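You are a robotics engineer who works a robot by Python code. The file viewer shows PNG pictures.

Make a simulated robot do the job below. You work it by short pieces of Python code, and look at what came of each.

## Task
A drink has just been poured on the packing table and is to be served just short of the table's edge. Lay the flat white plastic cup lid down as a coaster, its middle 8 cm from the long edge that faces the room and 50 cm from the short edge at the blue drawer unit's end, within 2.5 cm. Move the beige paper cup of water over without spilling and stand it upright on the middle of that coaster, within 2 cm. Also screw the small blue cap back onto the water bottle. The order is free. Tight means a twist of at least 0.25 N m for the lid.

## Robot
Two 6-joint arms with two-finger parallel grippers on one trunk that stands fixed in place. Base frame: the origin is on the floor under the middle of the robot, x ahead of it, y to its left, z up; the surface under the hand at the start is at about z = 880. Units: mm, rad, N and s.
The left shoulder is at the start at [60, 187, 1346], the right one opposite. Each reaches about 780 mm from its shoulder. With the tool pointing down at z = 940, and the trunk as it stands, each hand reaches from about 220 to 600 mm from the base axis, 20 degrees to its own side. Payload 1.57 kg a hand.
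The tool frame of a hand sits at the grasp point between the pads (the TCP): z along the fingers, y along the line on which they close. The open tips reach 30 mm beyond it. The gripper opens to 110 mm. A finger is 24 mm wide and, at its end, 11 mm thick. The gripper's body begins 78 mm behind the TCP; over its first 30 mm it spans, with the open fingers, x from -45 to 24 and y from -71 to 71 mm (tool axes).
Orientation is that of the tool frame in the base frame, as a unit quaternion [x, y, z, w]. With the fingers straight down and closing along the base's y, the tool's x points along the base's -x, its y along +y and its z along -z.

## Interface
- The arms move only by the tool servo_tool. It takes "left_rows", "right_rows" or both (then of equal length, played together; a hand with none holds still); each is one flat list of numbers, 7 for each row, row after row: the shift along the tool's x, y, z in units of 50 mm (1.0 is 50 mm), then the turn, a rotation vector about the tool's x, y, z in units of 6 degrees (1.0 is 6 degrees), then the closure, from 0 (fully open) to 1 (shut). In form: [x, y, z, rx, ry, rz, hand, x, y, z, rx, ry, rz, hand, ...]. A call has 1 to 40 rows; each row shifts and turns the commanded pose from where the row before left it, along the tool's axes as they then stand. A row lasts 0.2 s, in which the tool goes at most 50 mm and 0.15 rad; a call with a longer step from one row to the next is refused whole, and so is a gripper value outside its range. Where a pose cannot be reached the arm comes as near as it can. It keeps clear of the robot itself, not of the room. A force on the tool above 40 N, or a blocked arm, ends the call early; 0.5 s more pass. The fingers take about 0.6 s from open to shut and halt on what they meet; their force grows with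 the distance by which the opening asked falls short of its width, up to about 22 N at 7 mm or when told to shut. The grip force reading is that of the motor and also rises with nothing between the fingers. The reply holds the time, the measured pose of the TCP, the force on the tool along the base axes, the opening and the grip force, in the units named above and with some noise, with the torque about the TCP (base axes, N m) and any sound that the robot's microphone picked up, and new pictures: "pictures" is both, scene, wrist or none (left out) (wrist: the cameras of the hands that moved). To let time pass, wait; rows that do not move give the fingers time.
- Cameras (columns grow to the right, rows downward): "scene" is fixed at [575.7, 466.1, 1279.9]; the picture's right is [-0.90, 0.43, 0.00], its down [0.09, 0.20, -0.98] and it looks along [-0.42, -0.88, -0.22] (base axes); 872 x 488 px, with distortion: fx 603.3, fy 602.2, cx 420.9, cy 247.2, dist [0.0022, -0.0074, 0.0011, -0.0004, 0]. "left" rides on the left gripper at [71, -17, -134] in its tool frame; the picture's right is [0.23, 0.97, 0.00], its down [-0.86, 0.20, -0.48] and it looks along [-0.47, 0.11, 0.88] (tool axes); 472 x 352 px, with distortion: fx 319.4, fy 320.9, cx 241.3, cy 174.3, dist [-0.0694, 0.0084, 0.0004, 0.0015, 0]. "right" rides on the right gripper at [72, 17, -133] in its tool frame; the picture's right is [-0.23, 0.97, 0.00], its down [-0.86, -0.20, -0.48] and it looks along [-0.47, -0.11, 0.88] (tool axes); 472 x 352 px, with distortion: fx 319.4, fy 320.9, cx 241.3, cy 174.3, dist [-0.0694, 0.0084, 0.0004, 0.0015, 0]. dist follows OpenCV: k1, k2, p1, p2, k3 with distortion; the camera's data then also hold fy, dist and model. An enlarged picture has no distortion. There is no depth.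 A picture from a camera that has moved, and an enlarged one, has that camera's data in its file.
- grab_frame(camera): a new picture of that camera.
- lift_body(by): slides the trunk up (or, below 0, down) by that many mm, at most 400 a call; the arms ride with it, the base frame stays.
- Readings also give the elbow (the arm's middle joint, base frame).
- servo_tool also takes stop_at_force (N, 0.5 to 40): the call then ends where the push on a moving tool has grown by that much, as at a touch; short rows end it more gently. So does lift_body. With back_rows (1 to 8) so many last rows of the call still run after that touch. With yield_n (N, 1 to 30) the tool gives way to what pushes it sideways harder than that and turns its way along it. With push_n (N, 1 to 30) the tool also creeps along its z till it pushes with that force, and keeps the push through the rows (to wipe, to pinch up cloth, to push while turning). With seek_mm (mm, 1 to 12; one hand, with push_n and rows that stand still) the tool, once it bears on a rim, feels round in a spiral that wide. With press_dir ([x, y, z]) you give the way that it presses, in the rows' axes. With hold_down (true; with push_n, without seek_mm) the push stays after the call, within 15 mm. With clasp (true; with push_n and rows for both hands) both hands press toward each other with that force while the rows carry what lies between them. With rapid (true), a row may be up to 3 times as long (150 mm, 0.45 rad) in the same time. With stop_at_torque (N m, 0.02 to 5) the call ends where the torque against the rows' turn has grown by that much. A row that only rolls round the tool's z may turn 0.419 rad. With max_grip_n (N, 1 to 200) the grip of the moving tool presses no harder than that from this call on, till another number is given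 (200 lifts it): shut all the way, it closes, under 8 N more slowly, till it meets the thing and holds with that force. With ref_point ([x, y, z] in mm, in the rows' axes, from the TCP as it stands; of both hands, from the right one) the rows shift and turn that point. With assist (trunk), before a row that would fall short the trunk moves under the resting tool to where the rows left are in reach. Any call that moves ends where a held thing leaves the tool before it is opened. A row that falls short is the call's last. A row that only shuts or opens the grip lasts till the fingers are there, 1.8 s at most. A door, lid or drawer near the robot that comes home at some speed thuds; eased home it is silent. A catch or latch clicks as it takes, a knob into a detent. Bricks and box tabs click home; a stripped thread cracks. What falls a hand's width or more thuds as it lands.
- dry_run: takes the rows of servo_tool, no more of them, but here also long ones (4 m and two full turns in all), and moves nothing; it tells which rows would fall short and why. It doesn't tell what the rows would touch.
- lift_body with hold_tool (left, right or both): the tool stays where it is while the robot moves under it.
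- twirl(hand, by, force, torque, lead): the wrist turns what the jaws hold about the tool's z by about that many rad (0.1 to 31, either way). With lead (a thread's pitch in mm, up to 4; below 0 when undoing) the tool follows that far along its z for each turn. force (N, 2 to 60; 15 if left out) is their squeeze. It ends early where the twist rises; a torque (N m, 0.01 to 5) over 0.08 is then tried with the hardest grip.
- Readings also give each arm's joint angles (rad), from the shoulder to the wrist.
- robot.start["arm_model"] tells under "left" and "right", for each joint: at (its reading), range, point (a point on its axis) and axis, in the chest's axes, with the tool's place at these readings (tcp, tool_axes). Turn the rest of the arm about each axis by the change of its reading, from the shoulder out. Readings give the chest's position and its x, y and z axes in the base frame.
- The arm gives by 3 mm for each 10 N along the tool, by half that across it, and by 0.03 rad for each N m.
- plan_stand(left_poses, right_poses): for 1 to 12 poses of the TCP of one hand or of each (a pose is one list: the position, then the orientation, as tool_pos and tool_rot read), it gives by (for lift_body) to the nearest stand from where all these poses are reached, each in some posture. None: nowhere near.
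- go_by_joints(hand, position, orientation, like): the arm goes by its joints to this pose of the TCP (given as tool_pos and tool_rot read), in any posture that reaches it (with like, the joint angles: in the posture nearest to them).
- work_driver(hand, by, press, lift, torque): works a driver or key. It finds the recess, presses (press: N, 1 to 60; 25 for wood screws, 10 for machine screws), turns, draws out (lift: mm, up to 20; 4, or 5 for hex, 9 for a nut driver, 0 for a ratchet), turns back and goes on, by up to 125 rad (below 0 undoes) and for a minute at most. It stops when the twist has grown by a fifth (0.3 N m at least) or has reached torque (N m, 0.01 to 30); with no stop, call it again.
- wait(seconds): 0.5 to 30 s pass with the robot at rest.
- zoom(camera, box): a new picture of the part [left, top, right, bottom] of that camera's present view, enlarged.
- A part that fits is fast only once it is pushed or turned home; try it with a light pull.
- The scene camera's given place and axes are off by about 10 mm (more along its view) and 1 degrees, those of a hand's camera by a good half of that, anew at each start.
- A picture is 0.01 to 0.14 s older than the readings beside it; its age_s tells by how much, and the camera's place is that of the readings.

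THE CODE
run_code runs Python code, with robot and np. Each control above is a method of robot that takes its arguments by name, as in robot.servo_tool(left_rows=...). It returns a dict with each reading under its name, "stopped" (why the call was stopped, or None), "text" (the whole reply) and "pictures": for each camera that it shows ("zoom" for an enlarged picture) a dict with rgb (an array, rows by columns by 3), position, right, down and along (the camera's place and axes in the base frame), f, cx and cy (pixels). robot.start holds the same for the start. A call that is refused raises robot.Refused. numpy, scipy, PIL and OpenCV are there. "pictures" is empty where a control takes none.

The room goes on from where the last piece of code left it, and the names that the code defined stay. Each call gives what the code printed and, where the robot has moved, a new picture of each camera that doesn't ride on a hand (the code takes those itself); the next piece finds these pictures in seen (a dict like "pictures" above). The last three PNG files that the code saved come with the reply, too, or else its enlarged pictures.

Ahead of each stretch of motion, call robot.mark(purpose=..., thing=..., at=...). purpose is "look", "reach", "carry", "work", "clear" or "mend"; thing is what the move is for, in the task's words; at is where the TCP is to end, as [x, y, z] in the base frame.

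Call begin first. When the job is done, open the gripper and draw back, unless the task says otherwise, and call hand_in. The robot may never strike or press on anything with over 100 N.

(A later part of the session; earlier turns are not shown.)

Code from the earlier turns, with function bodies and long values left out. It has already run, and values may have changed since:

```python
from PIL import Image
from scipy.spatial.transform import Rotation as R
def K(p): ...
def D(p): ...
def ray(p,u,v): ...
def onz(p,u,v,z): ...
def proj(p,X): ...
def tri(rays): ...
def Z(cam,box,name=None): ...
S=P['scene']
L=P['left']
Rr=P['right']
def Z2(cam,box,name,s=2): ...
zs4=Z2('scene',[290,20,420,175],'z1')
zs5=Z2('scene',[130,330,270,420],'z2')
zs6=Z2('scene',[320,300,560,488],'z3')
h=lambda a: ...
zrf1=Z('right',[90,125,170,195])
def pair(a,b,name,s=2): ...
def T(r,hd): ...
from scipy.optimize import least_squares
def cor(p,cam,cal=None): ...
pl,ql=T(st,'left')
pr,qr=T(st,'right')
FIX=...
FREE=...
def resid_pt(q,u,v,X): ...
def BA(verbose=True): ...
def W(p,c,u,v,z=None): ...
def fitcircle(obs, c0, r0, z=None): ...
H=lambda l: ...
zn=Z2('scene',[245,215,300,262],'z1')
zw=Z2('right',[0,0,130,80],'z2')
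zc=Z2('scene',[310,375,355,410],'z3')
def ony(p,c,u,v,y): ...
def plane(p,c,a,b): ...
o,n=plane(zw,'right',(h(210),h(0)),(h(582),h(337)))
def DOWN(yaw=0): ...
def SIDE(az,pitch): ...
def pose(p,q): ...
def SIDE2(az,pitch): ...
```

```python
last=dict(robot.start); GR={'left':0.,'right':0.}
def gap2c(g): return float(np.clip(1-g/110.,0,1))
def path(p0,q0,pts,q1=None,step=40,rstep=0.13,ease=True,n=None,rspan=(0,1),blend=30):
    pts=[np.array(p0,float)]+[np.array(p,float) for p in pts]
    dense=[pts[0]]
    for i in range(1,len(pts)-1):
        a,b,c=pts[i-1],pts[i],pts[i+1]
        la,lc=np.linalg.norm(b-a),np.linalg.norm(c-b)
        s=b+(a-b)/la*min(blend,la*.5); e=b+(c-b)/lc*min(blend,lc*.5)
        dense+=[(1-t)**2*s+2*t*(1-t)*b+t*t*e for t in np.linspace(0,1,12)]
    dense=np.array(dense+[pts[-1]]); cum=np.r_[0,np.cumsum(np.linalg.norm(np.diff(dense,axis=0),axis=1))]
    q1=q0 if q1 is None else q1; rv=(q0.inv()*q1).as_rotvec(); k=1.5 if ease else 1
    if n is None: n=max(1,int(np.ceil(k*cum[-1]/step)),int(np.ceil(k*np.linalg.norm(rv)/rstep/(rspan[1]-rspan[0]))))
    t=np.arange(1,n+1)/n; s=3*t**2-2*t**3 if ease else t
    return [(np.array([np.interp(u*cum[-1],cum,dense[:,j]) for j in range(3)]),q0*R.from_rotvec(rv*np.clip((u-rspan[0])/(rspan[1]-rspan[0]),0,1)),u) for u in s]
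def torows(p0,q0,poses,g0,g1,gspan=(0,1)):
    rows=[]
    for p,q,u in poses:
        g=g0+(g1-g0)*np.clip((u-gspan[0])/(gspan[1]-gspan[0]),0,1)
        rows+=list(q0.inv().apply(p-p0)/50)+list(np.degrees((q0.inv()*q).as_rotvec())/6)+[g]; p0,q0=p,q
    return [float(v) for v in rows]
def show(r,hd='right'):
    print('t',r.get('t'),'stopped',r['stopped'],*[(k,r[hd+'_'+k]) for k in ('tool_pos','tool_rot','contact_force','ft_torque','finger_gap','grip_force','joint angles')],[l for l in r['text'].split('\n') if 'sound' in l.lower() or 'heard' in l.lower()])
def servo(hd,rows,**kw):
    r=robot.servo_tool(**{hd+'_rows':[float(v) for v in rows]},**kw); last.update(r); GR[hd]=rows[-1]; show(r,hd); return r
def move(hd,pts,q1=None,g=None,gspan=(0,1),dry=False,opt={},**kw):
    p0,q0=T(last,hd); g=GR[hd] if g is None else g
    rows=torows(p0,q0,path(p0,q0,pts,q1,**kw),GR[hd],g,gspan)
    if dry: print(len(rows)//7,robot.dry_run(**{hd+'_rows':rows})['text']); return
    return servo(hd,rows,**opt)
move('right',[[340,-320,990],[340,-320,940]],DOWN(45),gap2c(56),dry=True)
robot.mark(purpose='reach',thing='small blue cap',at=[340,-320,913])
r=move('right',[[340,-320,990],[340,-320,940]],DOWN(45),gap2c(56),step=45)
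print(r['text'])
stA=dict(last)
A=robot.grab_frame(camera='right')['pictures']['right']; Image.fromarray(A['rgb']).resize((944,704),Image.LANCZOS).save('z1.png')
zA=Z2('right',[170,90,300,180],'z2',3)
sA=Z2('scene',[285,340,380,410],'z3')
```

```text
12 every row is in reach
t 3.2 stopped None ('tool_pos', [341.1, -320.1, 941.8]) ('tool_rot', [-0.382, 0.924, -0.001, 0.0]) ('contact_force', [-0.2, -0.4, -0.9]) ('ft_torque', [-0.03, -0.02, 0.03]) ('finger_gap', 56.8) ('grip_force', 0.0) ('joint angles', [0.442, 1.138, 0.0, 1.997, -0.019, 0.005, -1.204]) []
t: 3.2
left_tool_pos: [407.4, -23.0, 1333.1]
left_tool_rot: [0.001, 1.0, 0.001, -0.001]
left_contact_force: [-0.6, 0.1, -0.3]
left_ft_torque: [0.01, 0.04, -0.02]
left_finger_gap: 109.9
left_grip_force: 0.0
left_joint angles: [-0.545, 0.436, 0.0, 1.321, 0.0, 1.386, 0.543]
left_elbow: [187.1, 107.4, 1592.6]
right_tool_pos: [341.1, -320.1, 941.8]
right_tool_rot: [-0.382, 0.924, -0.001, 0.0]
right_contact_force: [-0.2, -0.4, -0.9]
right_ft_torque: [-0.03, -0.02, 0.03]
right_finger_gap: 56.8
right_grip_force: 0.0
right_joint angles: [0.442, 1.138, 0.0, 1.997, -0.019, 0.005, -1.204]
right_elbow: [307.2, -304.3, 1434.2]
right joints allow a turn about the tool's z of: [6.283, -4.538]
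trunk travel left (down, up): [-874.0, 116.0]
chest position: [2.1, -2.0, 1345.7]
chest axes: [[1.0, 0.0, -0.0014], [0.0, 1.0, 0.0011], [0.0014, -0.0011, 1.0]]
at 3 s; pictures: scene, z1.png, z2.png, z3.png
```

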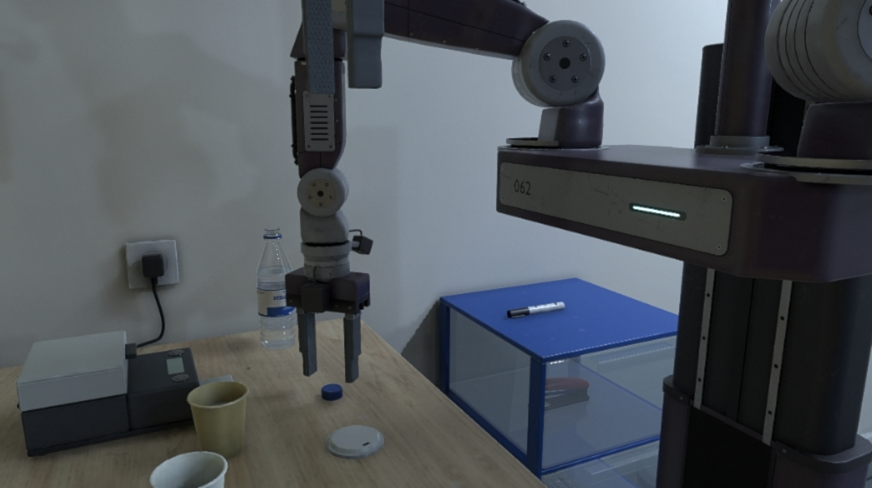

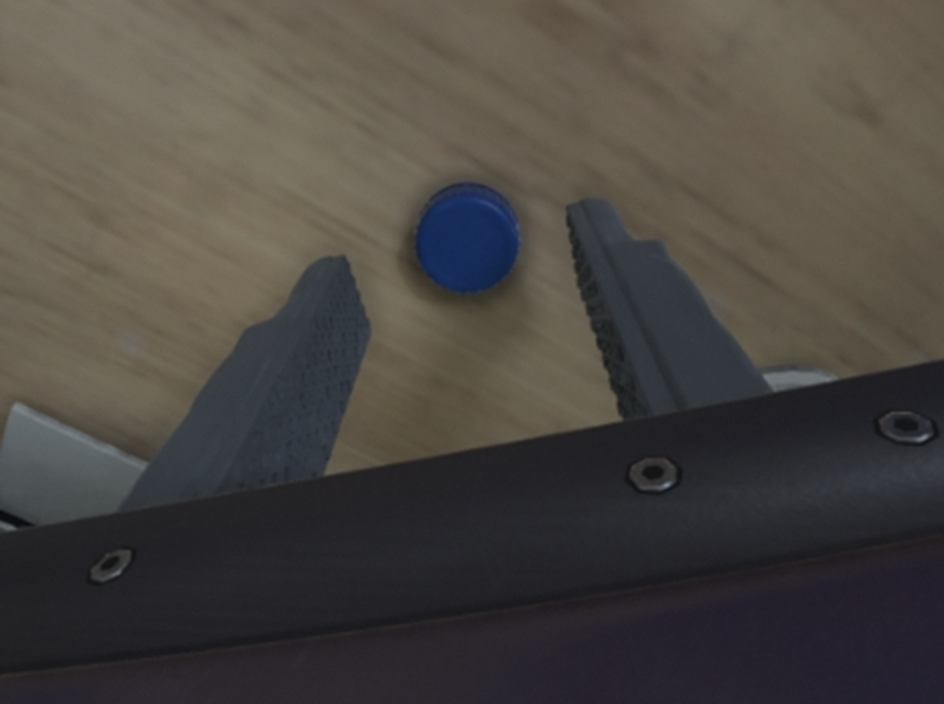

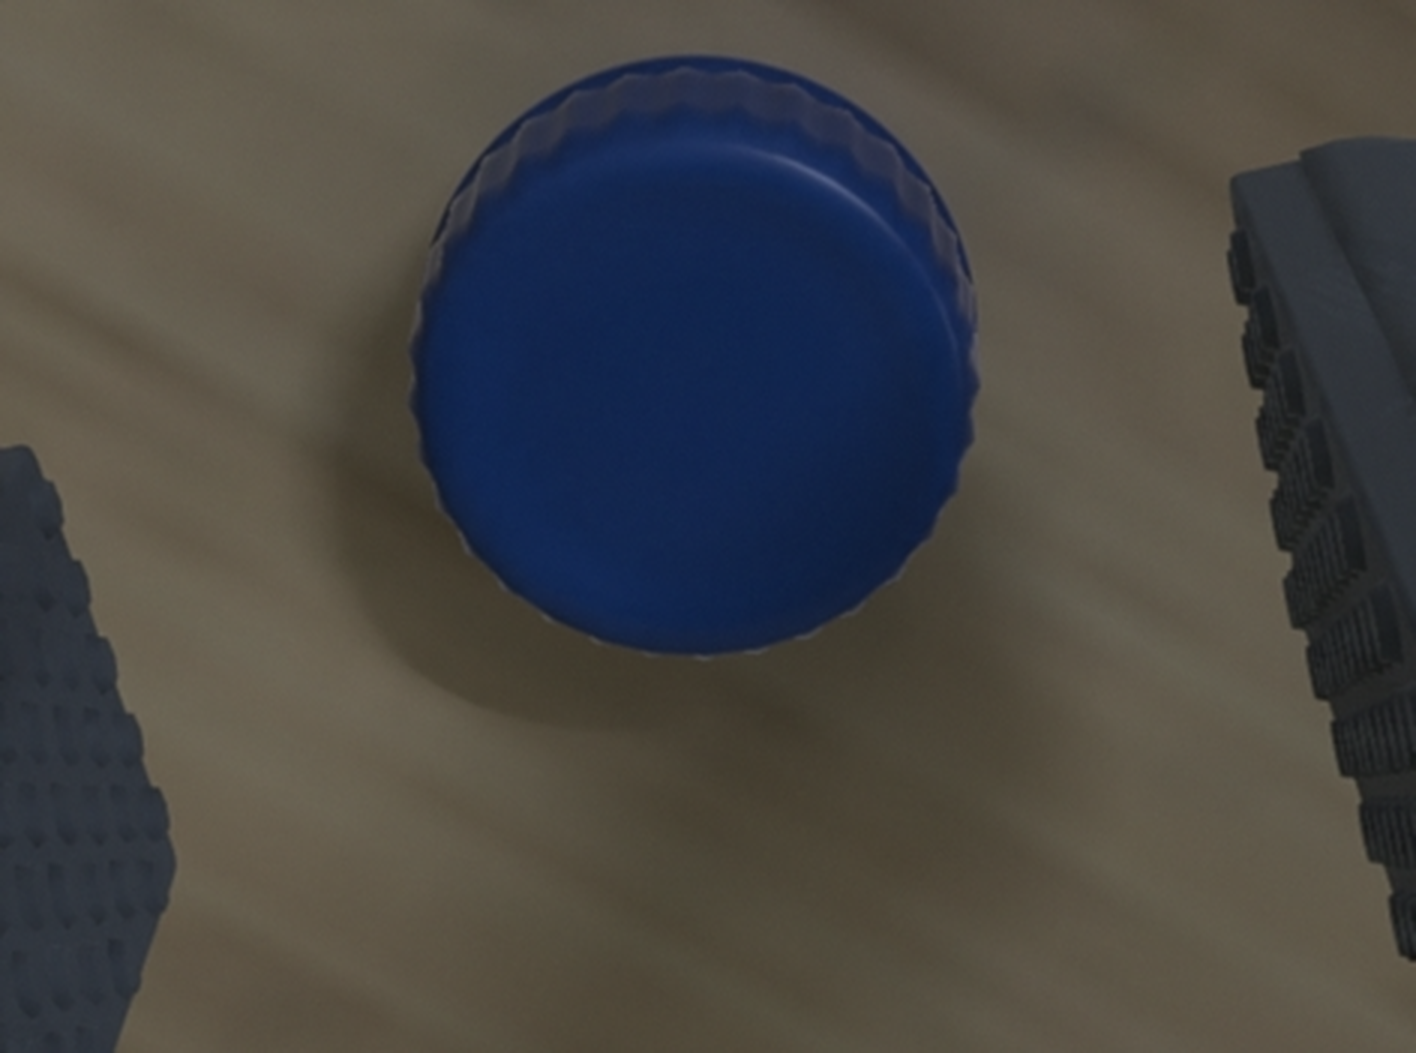

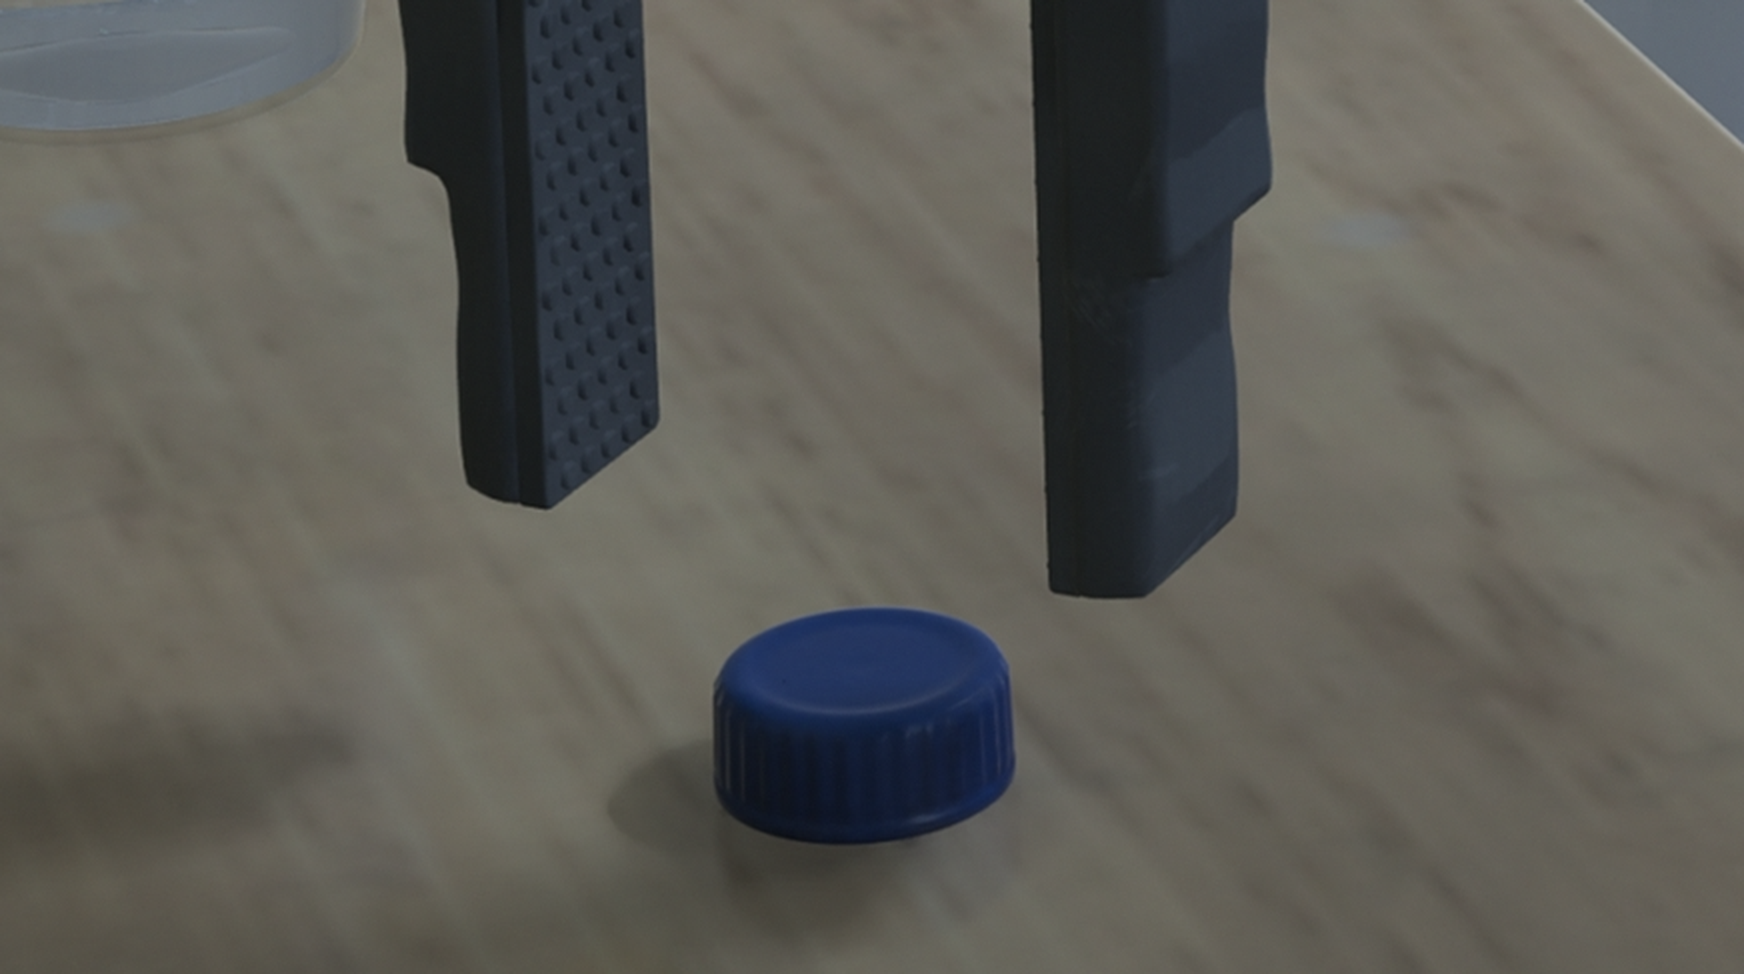

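```python
h3=lambda a:(a+0.5)/3-0.5
H3=lambda l:[(h3(a),h3(b)) for a,b in l]
pa,qa=T(stA,'right'); g=56.8/2
# tool pose implied by the pictures
def camtool(p,pp,qq):
    M=np.array([p['right'],p['down'],p['along']]); return qq.inv().apply(np.array(p['position'])-pp), M@qq.as_matrix()
print(camtool(Rr,pr,qr)[0],camtool(A,pa,qa)[0],camtool(zA,pa,qa)[0])
FIX+=[('scene',sA,h(548),h(511),pa+qa.apply([-12,-g,30]),.5),('scene',sA,h(660),h(426),pa+qa.apply([12,-g,30]),.5),('scene',sA,h(1049),h(593),pa+qa.apply([-12,g,30]),.5),
('right',zA,h3(30),h3(443),pa+qa.apply([12,-g,30]),.5),('right',zA,h3(179),h3(864),pa+qa.apply([-12,-g,30]),.5),('right',zA,h3(1228),h3(176),pa+qa.apply([12,g,30]),.5)]
FREE['cap'][0].append(('right',zA,h3(694),h3(394),.5))
FREE['tick1'][0].append(('right',A,h(15),h(401),1))
FREE['spot4']=([('right',zrf1,h(805),h(235),1),('scene',sA,h(90),h(215),1)],'t')
FREE['spot5']=([('right',A,h(130),h(343),1),('scene',zs5,h(1487),h(610),1)],'t')
PT=BA()
print('cap bottom',fitcircle([('scene',sA,H([(714,785),(1015,765),(850,844),(760,829),(960,820)])),('right',zA,H3([(697,54),(560,92),(840,98),(470,170),(935,195)]))],[340,-320,881],15))
print('cap top rim',fitcircle([('scene',sA,H([(713,688),(1009,670)])),('right',zA,H3([(409,380),(979,385),(700,660),(500,585),(900,578)]))],[340,-320,891],15))
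```

```text
[  72.1     16.467 -133.667] [  73.381   16.624 -133.575] [  73.381   16.624 -133.575]
{'scene': array([ 8.284, -4.874, -6.189,  0.06 , -0.007, -0.241]), 'left': array([-4.044,  1.274, 15.989,  0.133, -0.081,  0.21 ]), 'right': array([ 5.305,  7.431, 11.733, -0.022, -0.076,  0.144])} zt 880.9866153839109 cost 21.28755991557441 sd [1.464 1.732 1.55  0.118 0.106 0.098 0.55  0.536 0.74  0.15  0.146 0.142
 0.45  0.354 0.611 0.086 0.122 0.131 0.749]
card1 [356.4 -60.1 881. ] [1.  0.9 0.8] [np.float64(0.2), np.float64(0.2)]
card2 [431.5 -68.2 881. ] [1.  0.9 0.8] [np.float64(0.2), np.float64(0.2)]
tick1 [ 467.1 -423.4  895.8] [0.8 1.  1. ] [np.float64(0.7), np.float64(0.5), np.float64(1.1), np.float64(1.5)]
tick2 [ 467.3 -336.   895.7] [1.2 1.1 2.4] [np.float64(0.1), np.float64(0.1)]
lcd1 [ 535.  -407.4  944.3] [0.7 2.  1.3] [np.float64(0.1), np.float64(0.1)]
lcd2 [ 535.1 -351.6  944.4] [0.7 1.8 1.2] [np.float64(0.2), np.float64(0.2)]
lcd3 [ 554.9 -351.3  944.6] [0.7 1.8 1.3] [np.float64(0.2), np.float64(0.2)]
lcd4 [ 554.8 -407.4  944.4] [0.7 2.1 1.3] [np.float64(0.0), np.float64(0.0)]
knot [ 433.4 -473.8  881. ] [0.9 1.3 0.8] [np.float64(0.1), np.float64(0.2)]
hole [ 345.  -161.   889.3] [0.8 1.  1. ] [np.float64(0.2), np.float64(0.2)]
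cap [ 339.6 -320.3  893.1] [0.5 0.5 1. ] [np.float64(0.2), np.float64(0.4), np.float64(0.1)]
spot1 [ 322.3 -240.9  881. ] [1.2 1.5 0.8] [np.float64(0.3), np.float64(0.5)]
spot2 [ 282.4 -622.5  881. ] [1.3 2.  0.8] [np.float64(0.6), np.float64(0.6)]
spot3 [ 242.2 -435.4  881. ] [1.2 1.6 0.8] [np.float64(0.7), np.float64(0.7)]
corner [ 187.3 -643.5  880.9] [1.4 2.1 0.8] [np.float64(0.4), np.float64(0.8)]
spot4 [ 381.6 -506.9  881. ] [0.9 1.4 0.8] [np.float64(0.2), np.float64(0.2)]
spot5 [ 433.5 -398.7  881. ] [0.9 1.1 0.8] [np.float64(0.4), np.float64(0.7)]
[np.float64(0.7), np.float64(0.6), np.float64(0.8), np.float64(0.3), np.float64(0.4), np.float64(0.8), np.float64(0.4), np.float64(0.2), np.float64(0.5), np.float64(0.5), np.float64(0.2), np.float64(0.2), np.float64(0.6), np.float64(0.5), np.float64(0.3), np.float64(0.5), np.float64(1.0), np.float64(0.3), np.float64(0.9), np.float64(1.1)]
cap bottom (array([ 340.3, -320. ,  881.3,   15.7]), np.float64(0.21))
cap top rim (array([ 340.3, -319.8,  891.5,   15.4]), np.float64(0.22))
at 3 s; pictures: none, as the robot has not moved
```

```python
OFF={'right':camtool(Rr,pr,qr),'left':camtool(L,pl,ql)}
def toolfrom(p,hd):
    M=np.array([p['right'],p['down'],p['along']]); q=R.from_matrix(M.T@OFF[hd][1]); return np.array(p['position'])-q.apply(OFF[hd][0]),q
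def sync(hd='right',n=3):
    ps=[];qs=[]
    for i in range(n):
        r=robot.grab_frame(camera=hd); p,q=toolfrom(r['pictures'][hd],hd); ps.append(p);qs.append(q)
    q=R.concatenate(qs).mean(); p=np.mean(ps,0)
    last[hd+'_tool_pos']=list(p); last[hd+'_tool_rot']=list(q.as_quat()); print('sync',p.round(2),np.std(ps,0).round(2),q.as_quat().round(4)); return r
r=sync(); print(r.keys())
robot.mark(purpose='reach',thing='small blue cap',at=[340,-320,913])
p0,q0=T(last,'right')
rows=torows(p0,q0,path(p0,q0,[[339.9,-320.4,913.2]],None,n=4),GR['right'],gap2c(42))
r=servo('right',rows+[0,0,0,0,0,0,1.0])
sync()
stB=dict(last)
zB=Z2('right',[170,90,300,180],'z2',3)
sB=Z2('scene',[285,345,380,415],'z3')
```

```text
sync [ 339.94 -320.33  941.8 ] [0. 0. 0.] [ 0.382 -0.924 -0.001 -0.   ]
dict_keys(['stopped', 'text', 'taken', 'pictures'])
t 4.9 stopped None ('tool_pos', [339.7, -320.2, 913.6]) ('tool_rot', [-0.382, 0.924, -0.001, 0.001]) ('contact_force', [0.2, 0.0, 0.0]) ('ft_torque', [0.01, 0.03, 0.02]) ('finger_gap', 30.4) ('grip_force', 22.0) ('joint angles', [0.442, 1.236, 0.0, 1.934, -0.026, -0.031, -1.199]) []
sync [ 338.71 -320.36  912.2 ] [0. 0. 0.] [ 0.382 -0.924 -0.001 -0.002]
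at 5 s; pictures: scene, z2.png, z3.png
```

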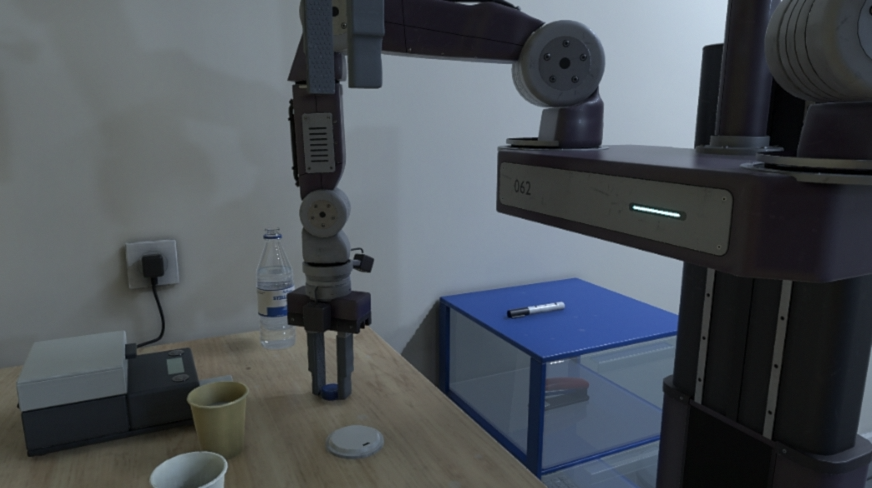

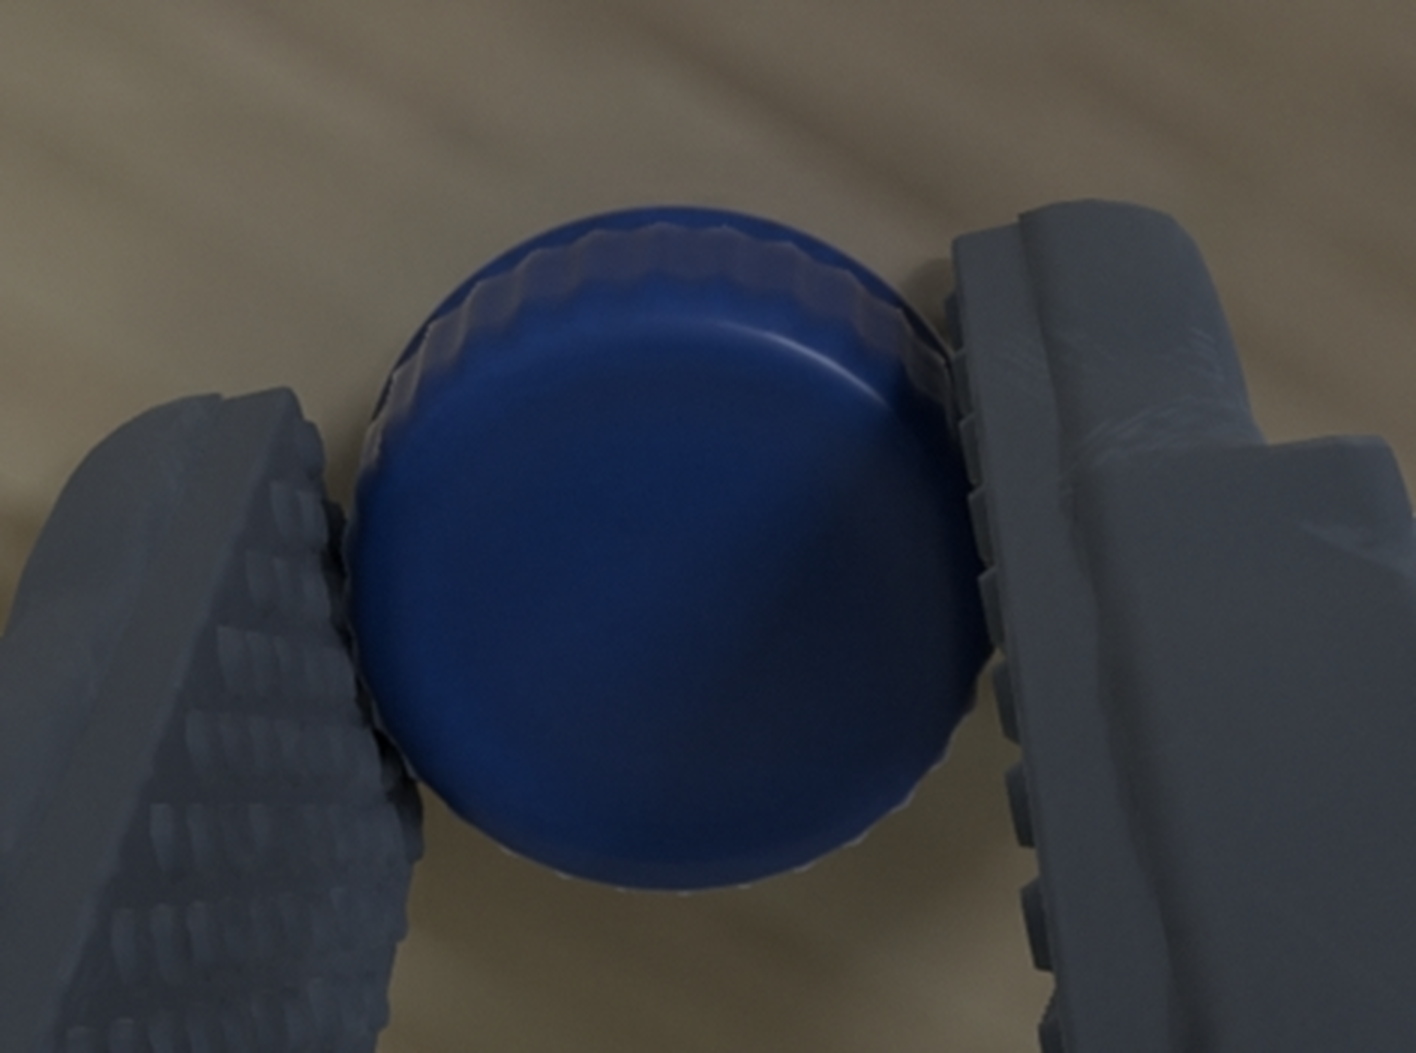

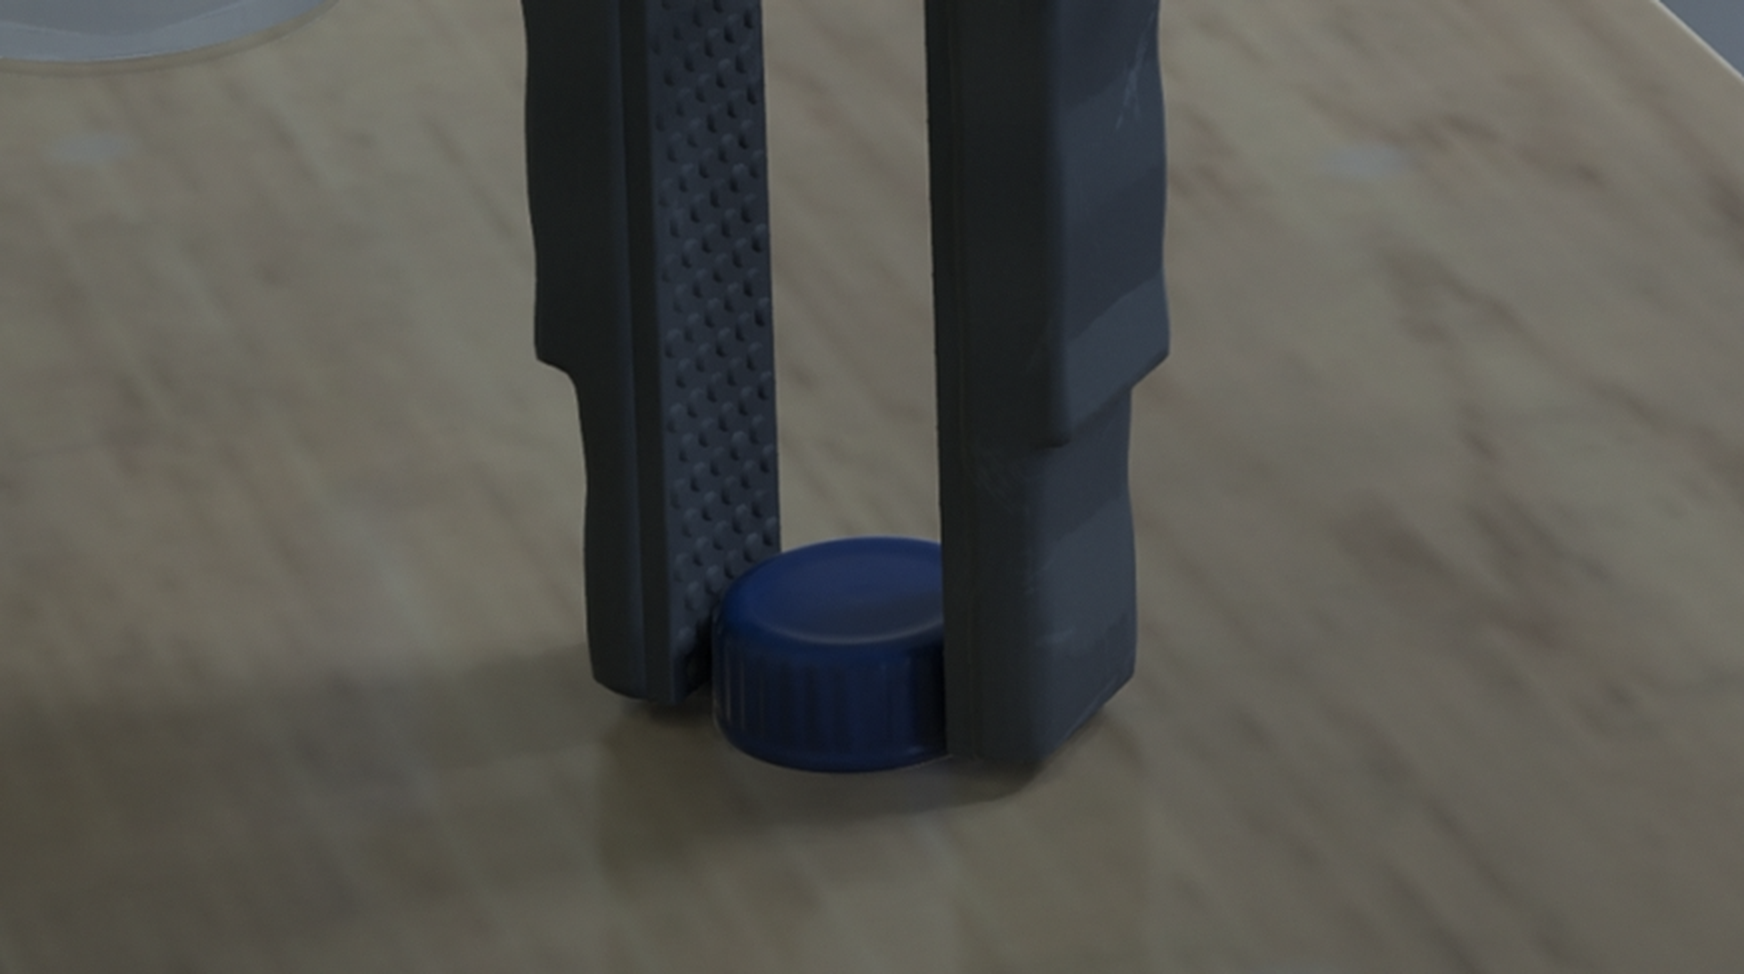

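```python
def intool(p,hd):
    q=dict(p); q['position']=OFF[hd][0]; q['right'],q['down'],q['along']=OFF[hd][1]; return q
print('cap in tool',fitcircle([('right',intool(zB,'right'),H3([(670,206),(520,248),(830,252),(420,330),(930,335)]))],[0,0,31.5],15.7,z=31.5),
 fitcircle([('right',intool(zB,'right'),H3([(342,550),(683,895),(505,852),(908,803),(415,775),(975,705)]))],[0,0,21.5],15.4,z=21.5))
CMD={'right':(np.array([339.8,-320.3,913.0]),DOWN(45)),'left':(pl.copy(),DOWN(0))}
def move(hd,pts,q1=None,g=None,gspan=(0,1),dry=False,opt={},extra=[],pre=[],**kw):
    p0,q0=CMD[hd]; g0=pre[-1] if pre else GR[hd]; g=g0 if g is None else g
    ps=path(p0,q0,pts,q1,**kw)
    rows=list(pre)+torows(p0,q0,ps,g0,g,gspan)+list(extra)
    if dry: print(len(rows)//7,robot.dry_run(**{hd+'_rows':rows})['text']); return
    r=servo(hd,rows,**opt)
    CMD[hd]=(ps[-1][0],ps[-1][1]) if r['stopped'] is None else T(r,hd)
    return r
pts=[[340,-322,1150],[365,-535,1150]]
move('right',pts,DOWN(110),dry=True,blend=120,step=45,rspan=(0.1,1))
robot.mark(purpose='carry',thing='small blue cap',at=[366,-555,1120])
r=move('right',pts,DOWN(110),blend=120,step=45,rspan=(0.1,1))
print([l for l in r['text'].split('\n') if 'allow' in l])
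stC=dict(last); sync(n=1)
C=robot.grab_frame(camera='right')['pictures']['right']; Image.fromarray(C['rgb']).resize((944,704),Image.LANCZOS).save('z1.png')
zC=Z2('right',[150,45,310,170],'z2',3)
sC=Z2('scene',[235,190,310,250],'z3')
```

```text
cap in tool (array([ 0.2, -0.2, 31.5, 15.2]), np.float64(0.13)) (array([-0.2, -0.3, 21.5, 15.2]), np.float64(0.11))
15 every row is in reach
t 8.4 stopped None ('tool_pos', [364.5, -535.0, 1148.6]) ('tool_rot', [0.819, -0.574, 0.002, -0.001]) ('contact_force', [-0.4, 0.2, -0.7]) ('ft_torque', [0.02, 0.01, 0.03]) ('finger_gap', 30.4) ('grip_force', 22.3) ('joint angles', [0.852, 0.84, 0.0, 1.349, 0.002, 0.948, -2.773]) []
["right joints allow a turn about the tool's z of: [5.76, -0.175]"]
sync [ 363.89 -537.46 1150.3 ] [0. 0. 0.] [ 0.819 -0.573  0.001 -0.   ]
at 8 s; pictures: scene, z1.png, z2.png, z3.png
```

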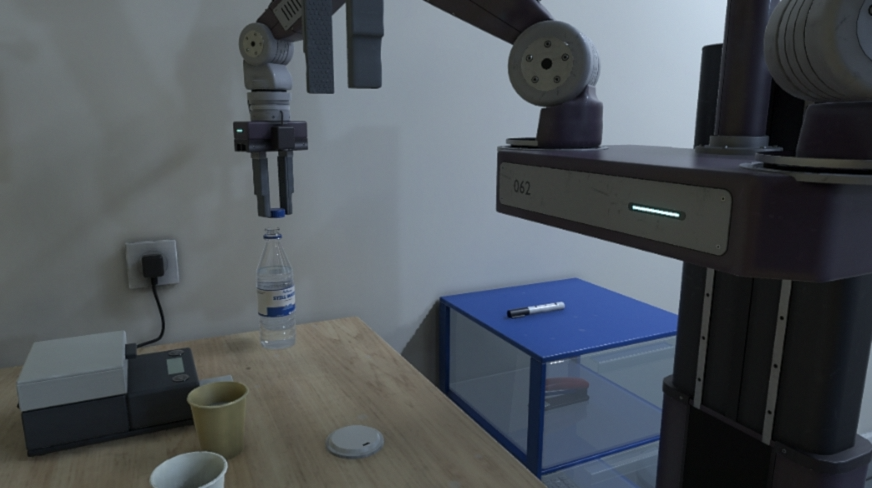

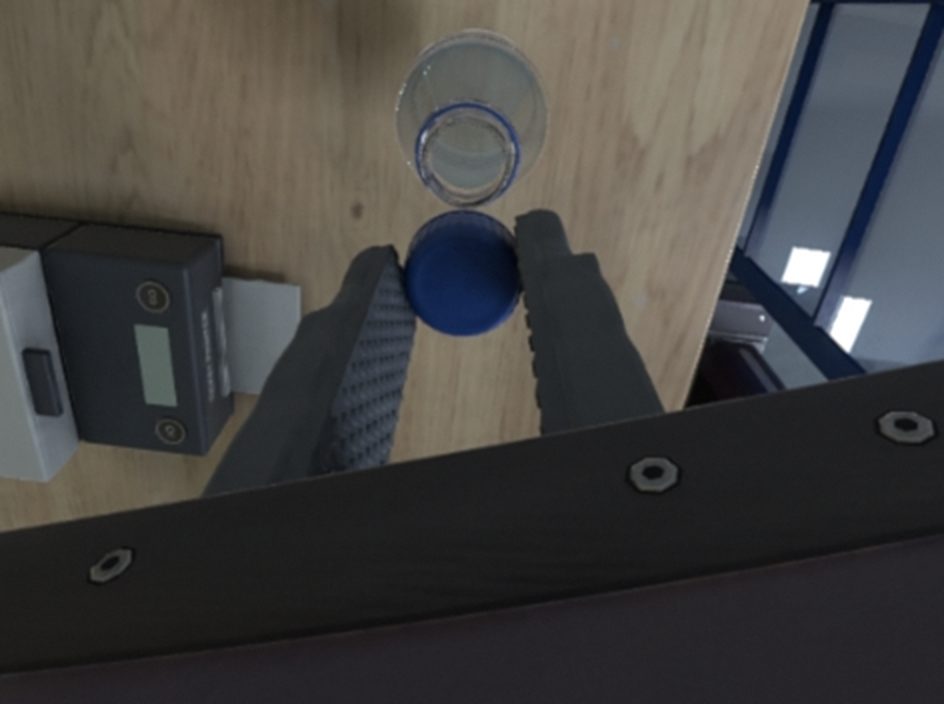

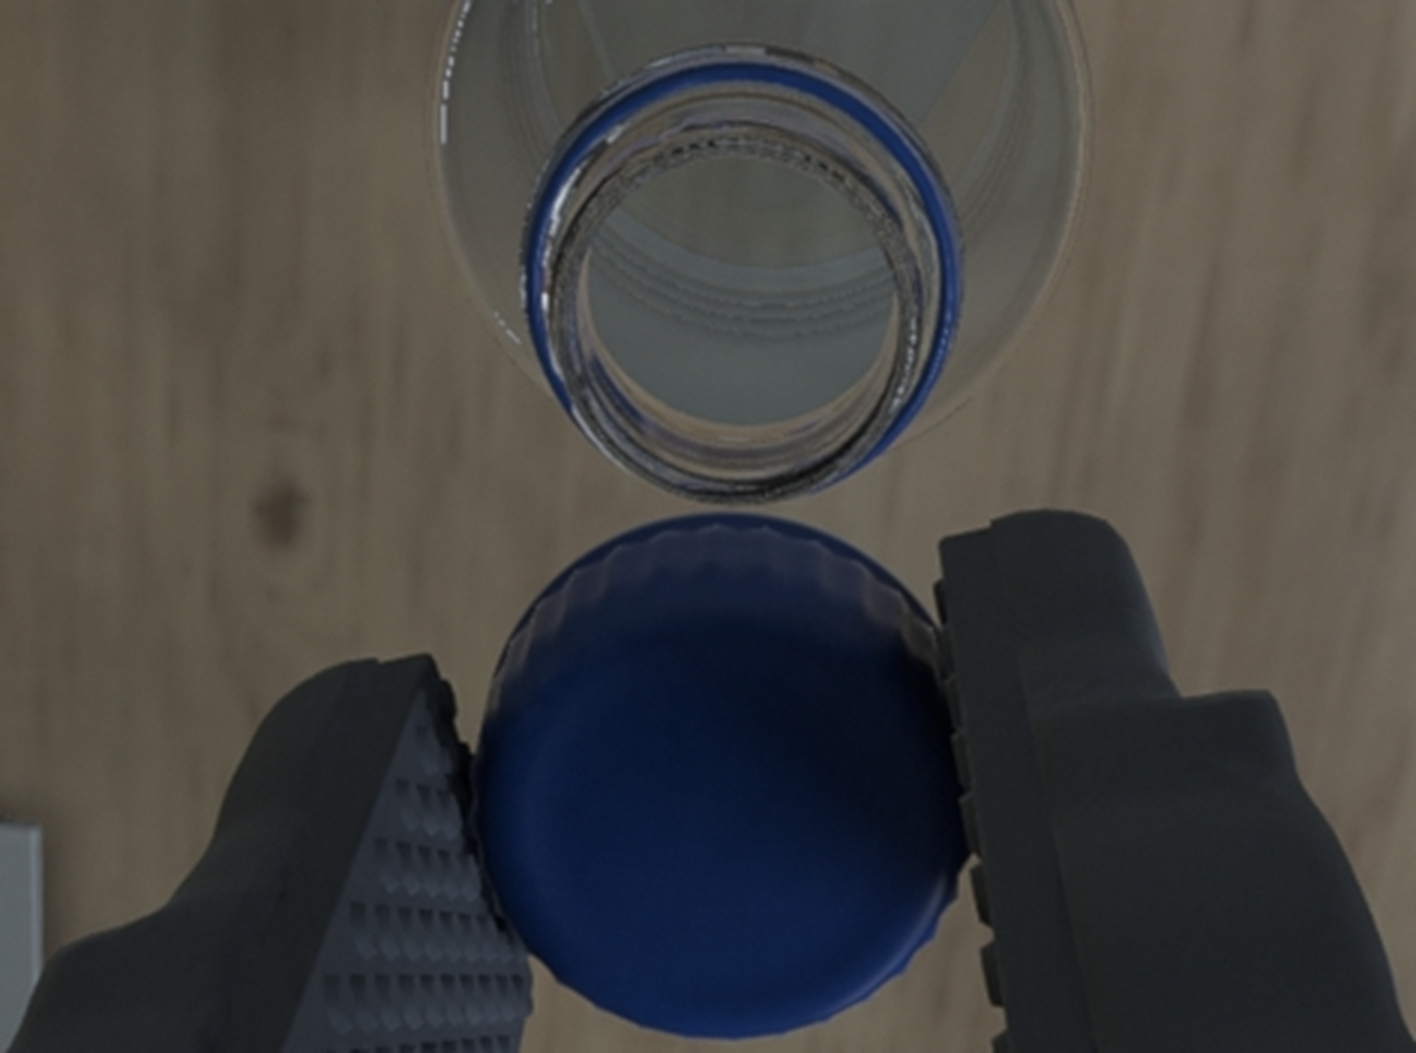

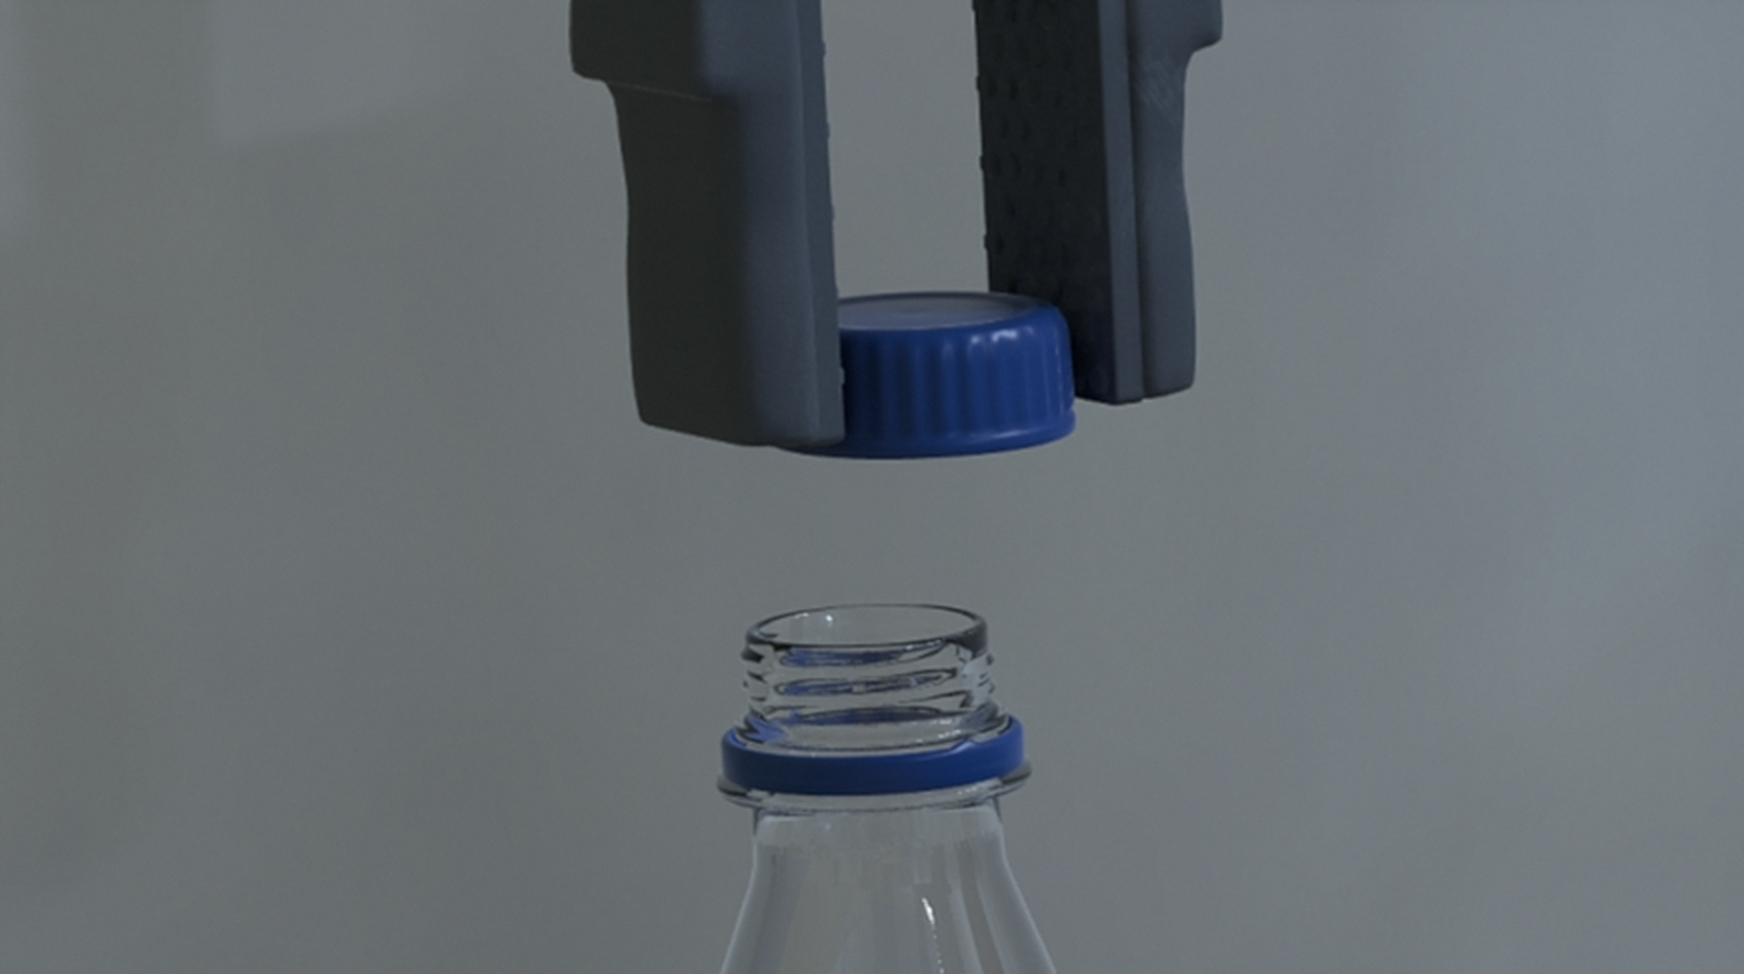

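```python
capb=fitcircle([('right',zC,H3([(730,512),(600,549),(850,548),(520,625),(925,625)])),('scene',sC,H([(1076,422),(905,459),(1020,447),(810,455)]))],[365,-535,1118],15.7)
ring=fitcircle([('right',zC,H3([(526,275),(957,285),(565,405),(890,447),(935,378)])),('scene',sC,H([(722,740),(1023,724)]))],[366,-555,1081],15.7)
fl=fitcircle([('right',zC,H3([(745,42),(620,80),(865,82),(519,255),(965,255),(545,160),(940,165)])),('scene',sC,H([(716,785),(1032,769)]))],[366,-555,1077],16.5)
top=fitcircle([('right',zC,H3([(740,504),(640,475),(820,482),(585,415)])),('scene',sC,H([(746,632),(987,622),(870,603)]))],[366,-555,1093],12.5)
print(capb,ring,fl,top,sep='\n')
print('ring-cap',ring[0]-capb[0],'flange-cap',fl[0]-capb[0],'top-cap',top[0]-capb[0])
print('knot',W(zC,'right',h3(280),h3(512)),PT['knot'],'tick',W(zC,'right',h3(42),h3(825),896),PT['tick1'])
print('edge',[W(C,'right',h(a),h(b)) for a,b in [(809,0),(735,245),(684,408)]])
```

```text
(array([ 364. , -535.8, 1116.6,   16.2]), np.float64(0.55))
(array([ 366.4, -558.3, 1081.7,   15.6]), np.float64(0.81))
(array([ 366.4, -557.5, 1075.3,   16.8]), np.float64(0.45))
(array([ 366.1, -558.4, 1092.7,   12.5]), np.float64(0.51))
ring-cap [  2.4 -22.5 -34.9  -0.6] flange-cap [  2.4 -21.7 -41.3   0.6] top-cap [  2.1 -22.6 -23.9  -3.7]
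knot [ 432.9 -474.9  881. ] [ 433.426 -473.782  881.012] tick [ 465.8 -425.4  896. ] [ 467.052 -423.37   895.772]
edge [array([ 187.5, -628.3,  881. ]), array([ 187.2, -482.9,  881. ]), array([ 186.4, -355. ,  881. ])]
at 8 s; pictures: none, as the robot has not moved
```

```python
def circ_res(q,uv,c,r):
    out=[]
    for u,v in uv:
        o,d=ray(q,u,v); th=np.linspace(0,2*np.pi,1441); Cc=np.c_[c[0]+r*np.cos(th),c[1]+r*np.sin(th),c[2]+0*th]
        dist=np.linalg.norm(np.cross(Cc-o,d),axis=1); i=dist.argmin()
        t=np.array([-np.sin(th[i]),np.cos(th[i]),0]); m=np.cross(t,d); m/=np.linalg.norm(m); out.append((Cc[i]-o)@m)
    return out
def at(p,hd,pp,qq):
    q=dict(p); q['position']=pp+qq.apply(OFF[hd][0]); q['right'],q['down'],q['along']=qq.apply(OFF[hd][1]); return cor(q,hd)
def f(x):
    tp=x[:3]; qq=DOWN(110); w=at(zC,'right',tp,qq); s=cor(sC,'scene'); nx,ny=x[3:5]
    r=list((tp-[364.5,-535.5,1149.5])/1.0*0.3)
    r+=circ_res(s,H([(1076,422),(905,459),(1020,447),(810,455)]),tp+qq.apply([0,-.2,31.7]),15.6)
    r+=list(resid_pt(s,h(1116),h(405),tp+qq.apply([-12,15.7,30])))+list(resid_pt(s,h(843),h(445),tp+qq.apply([-12,-15.7,30])))
    r+=circ_res(w,H3([(526,275),(957,285),(565,405),(890,447),(935,378)]),[nx,ny,x[5]],x[8])+circ_res(s,H([(722,740),(1023,724),(870,757)]),[nx,ny,x[5]],x[8]+x[11])
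    r+=circ_res(w,H3([(745,42),(620,80),(865,82),(519,255),(965,255),(545,160),(940,165)]),[nx,ny,x[6]],x[9])+circ_res(s,H([(716,785),(1032,769),(875,810)]),[nx,ny,x[6]],x[9]+x[11])
    r+=circ_res(w,H3([(740,504),(640,475),(820,482),(585,415)]),[nx,ny,x[7]-2],x[12])+circ_res(s,H([(746,632),(987,622),(870,603),(865,650)]),[nx,ny,x[7]],x[10])
    return r
s=least_squares(f,[364.5,-535.5,1149.5,366,-557,1081,1076,1093,15.5,16.5,12.5,0,13.5],diff_step=None)
print(s.x,np.abs(s.fun).max(),'offset',s.x[3:5]-s.x[:2],s.x[7]-(s.x[2]-31.7))
```

```text
[ 363.551 -534.925 1148.511  366.048 -555.95  1081.617 1076.18  1092.752
   15.347   16.302   12.469    0.189   12.518] 0.5827699720311443 offset [  2.497 -21.026] -24.05885653815335
at 8 s; pictures: none, as the robot has not moved
```

```python
p0,_=CMD['right']
r=move('right',[p0+[2.4,-21.2,-10],p0+[2.4,-21.2,-21.5]],n=5,blend=10)
stD=dict(last); sync(n=1)
zD=Z2('right',[170,75,300,175],'z2',3)
sD=Z2('scene',[245,205,300,252],'z3')
```

```text
t 9.8 stopped None ('tool_pos', [367.1, -557.0, 1128.6]) ('tool_rot', [0.819, -0.574, 0.001, 0.0]) ('contact_force', [-0.8, 0.5, -0.5]) ('ft_torque', [0.03, -0.01, -0.03]) ('finger_gap', 30.4) ('grip_force', 22.2) ('joint angles', [0.874, 0.942, 0.0, 1.229, 0.002, 0.965, -2.796]) []
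sync [ 367.72 -555.73 1128.82] [0. 0. 0.] [ 0.82  -0.572  0.001  0.   ]
at 10 s; pictures: scene, z2.png, z3.png
```

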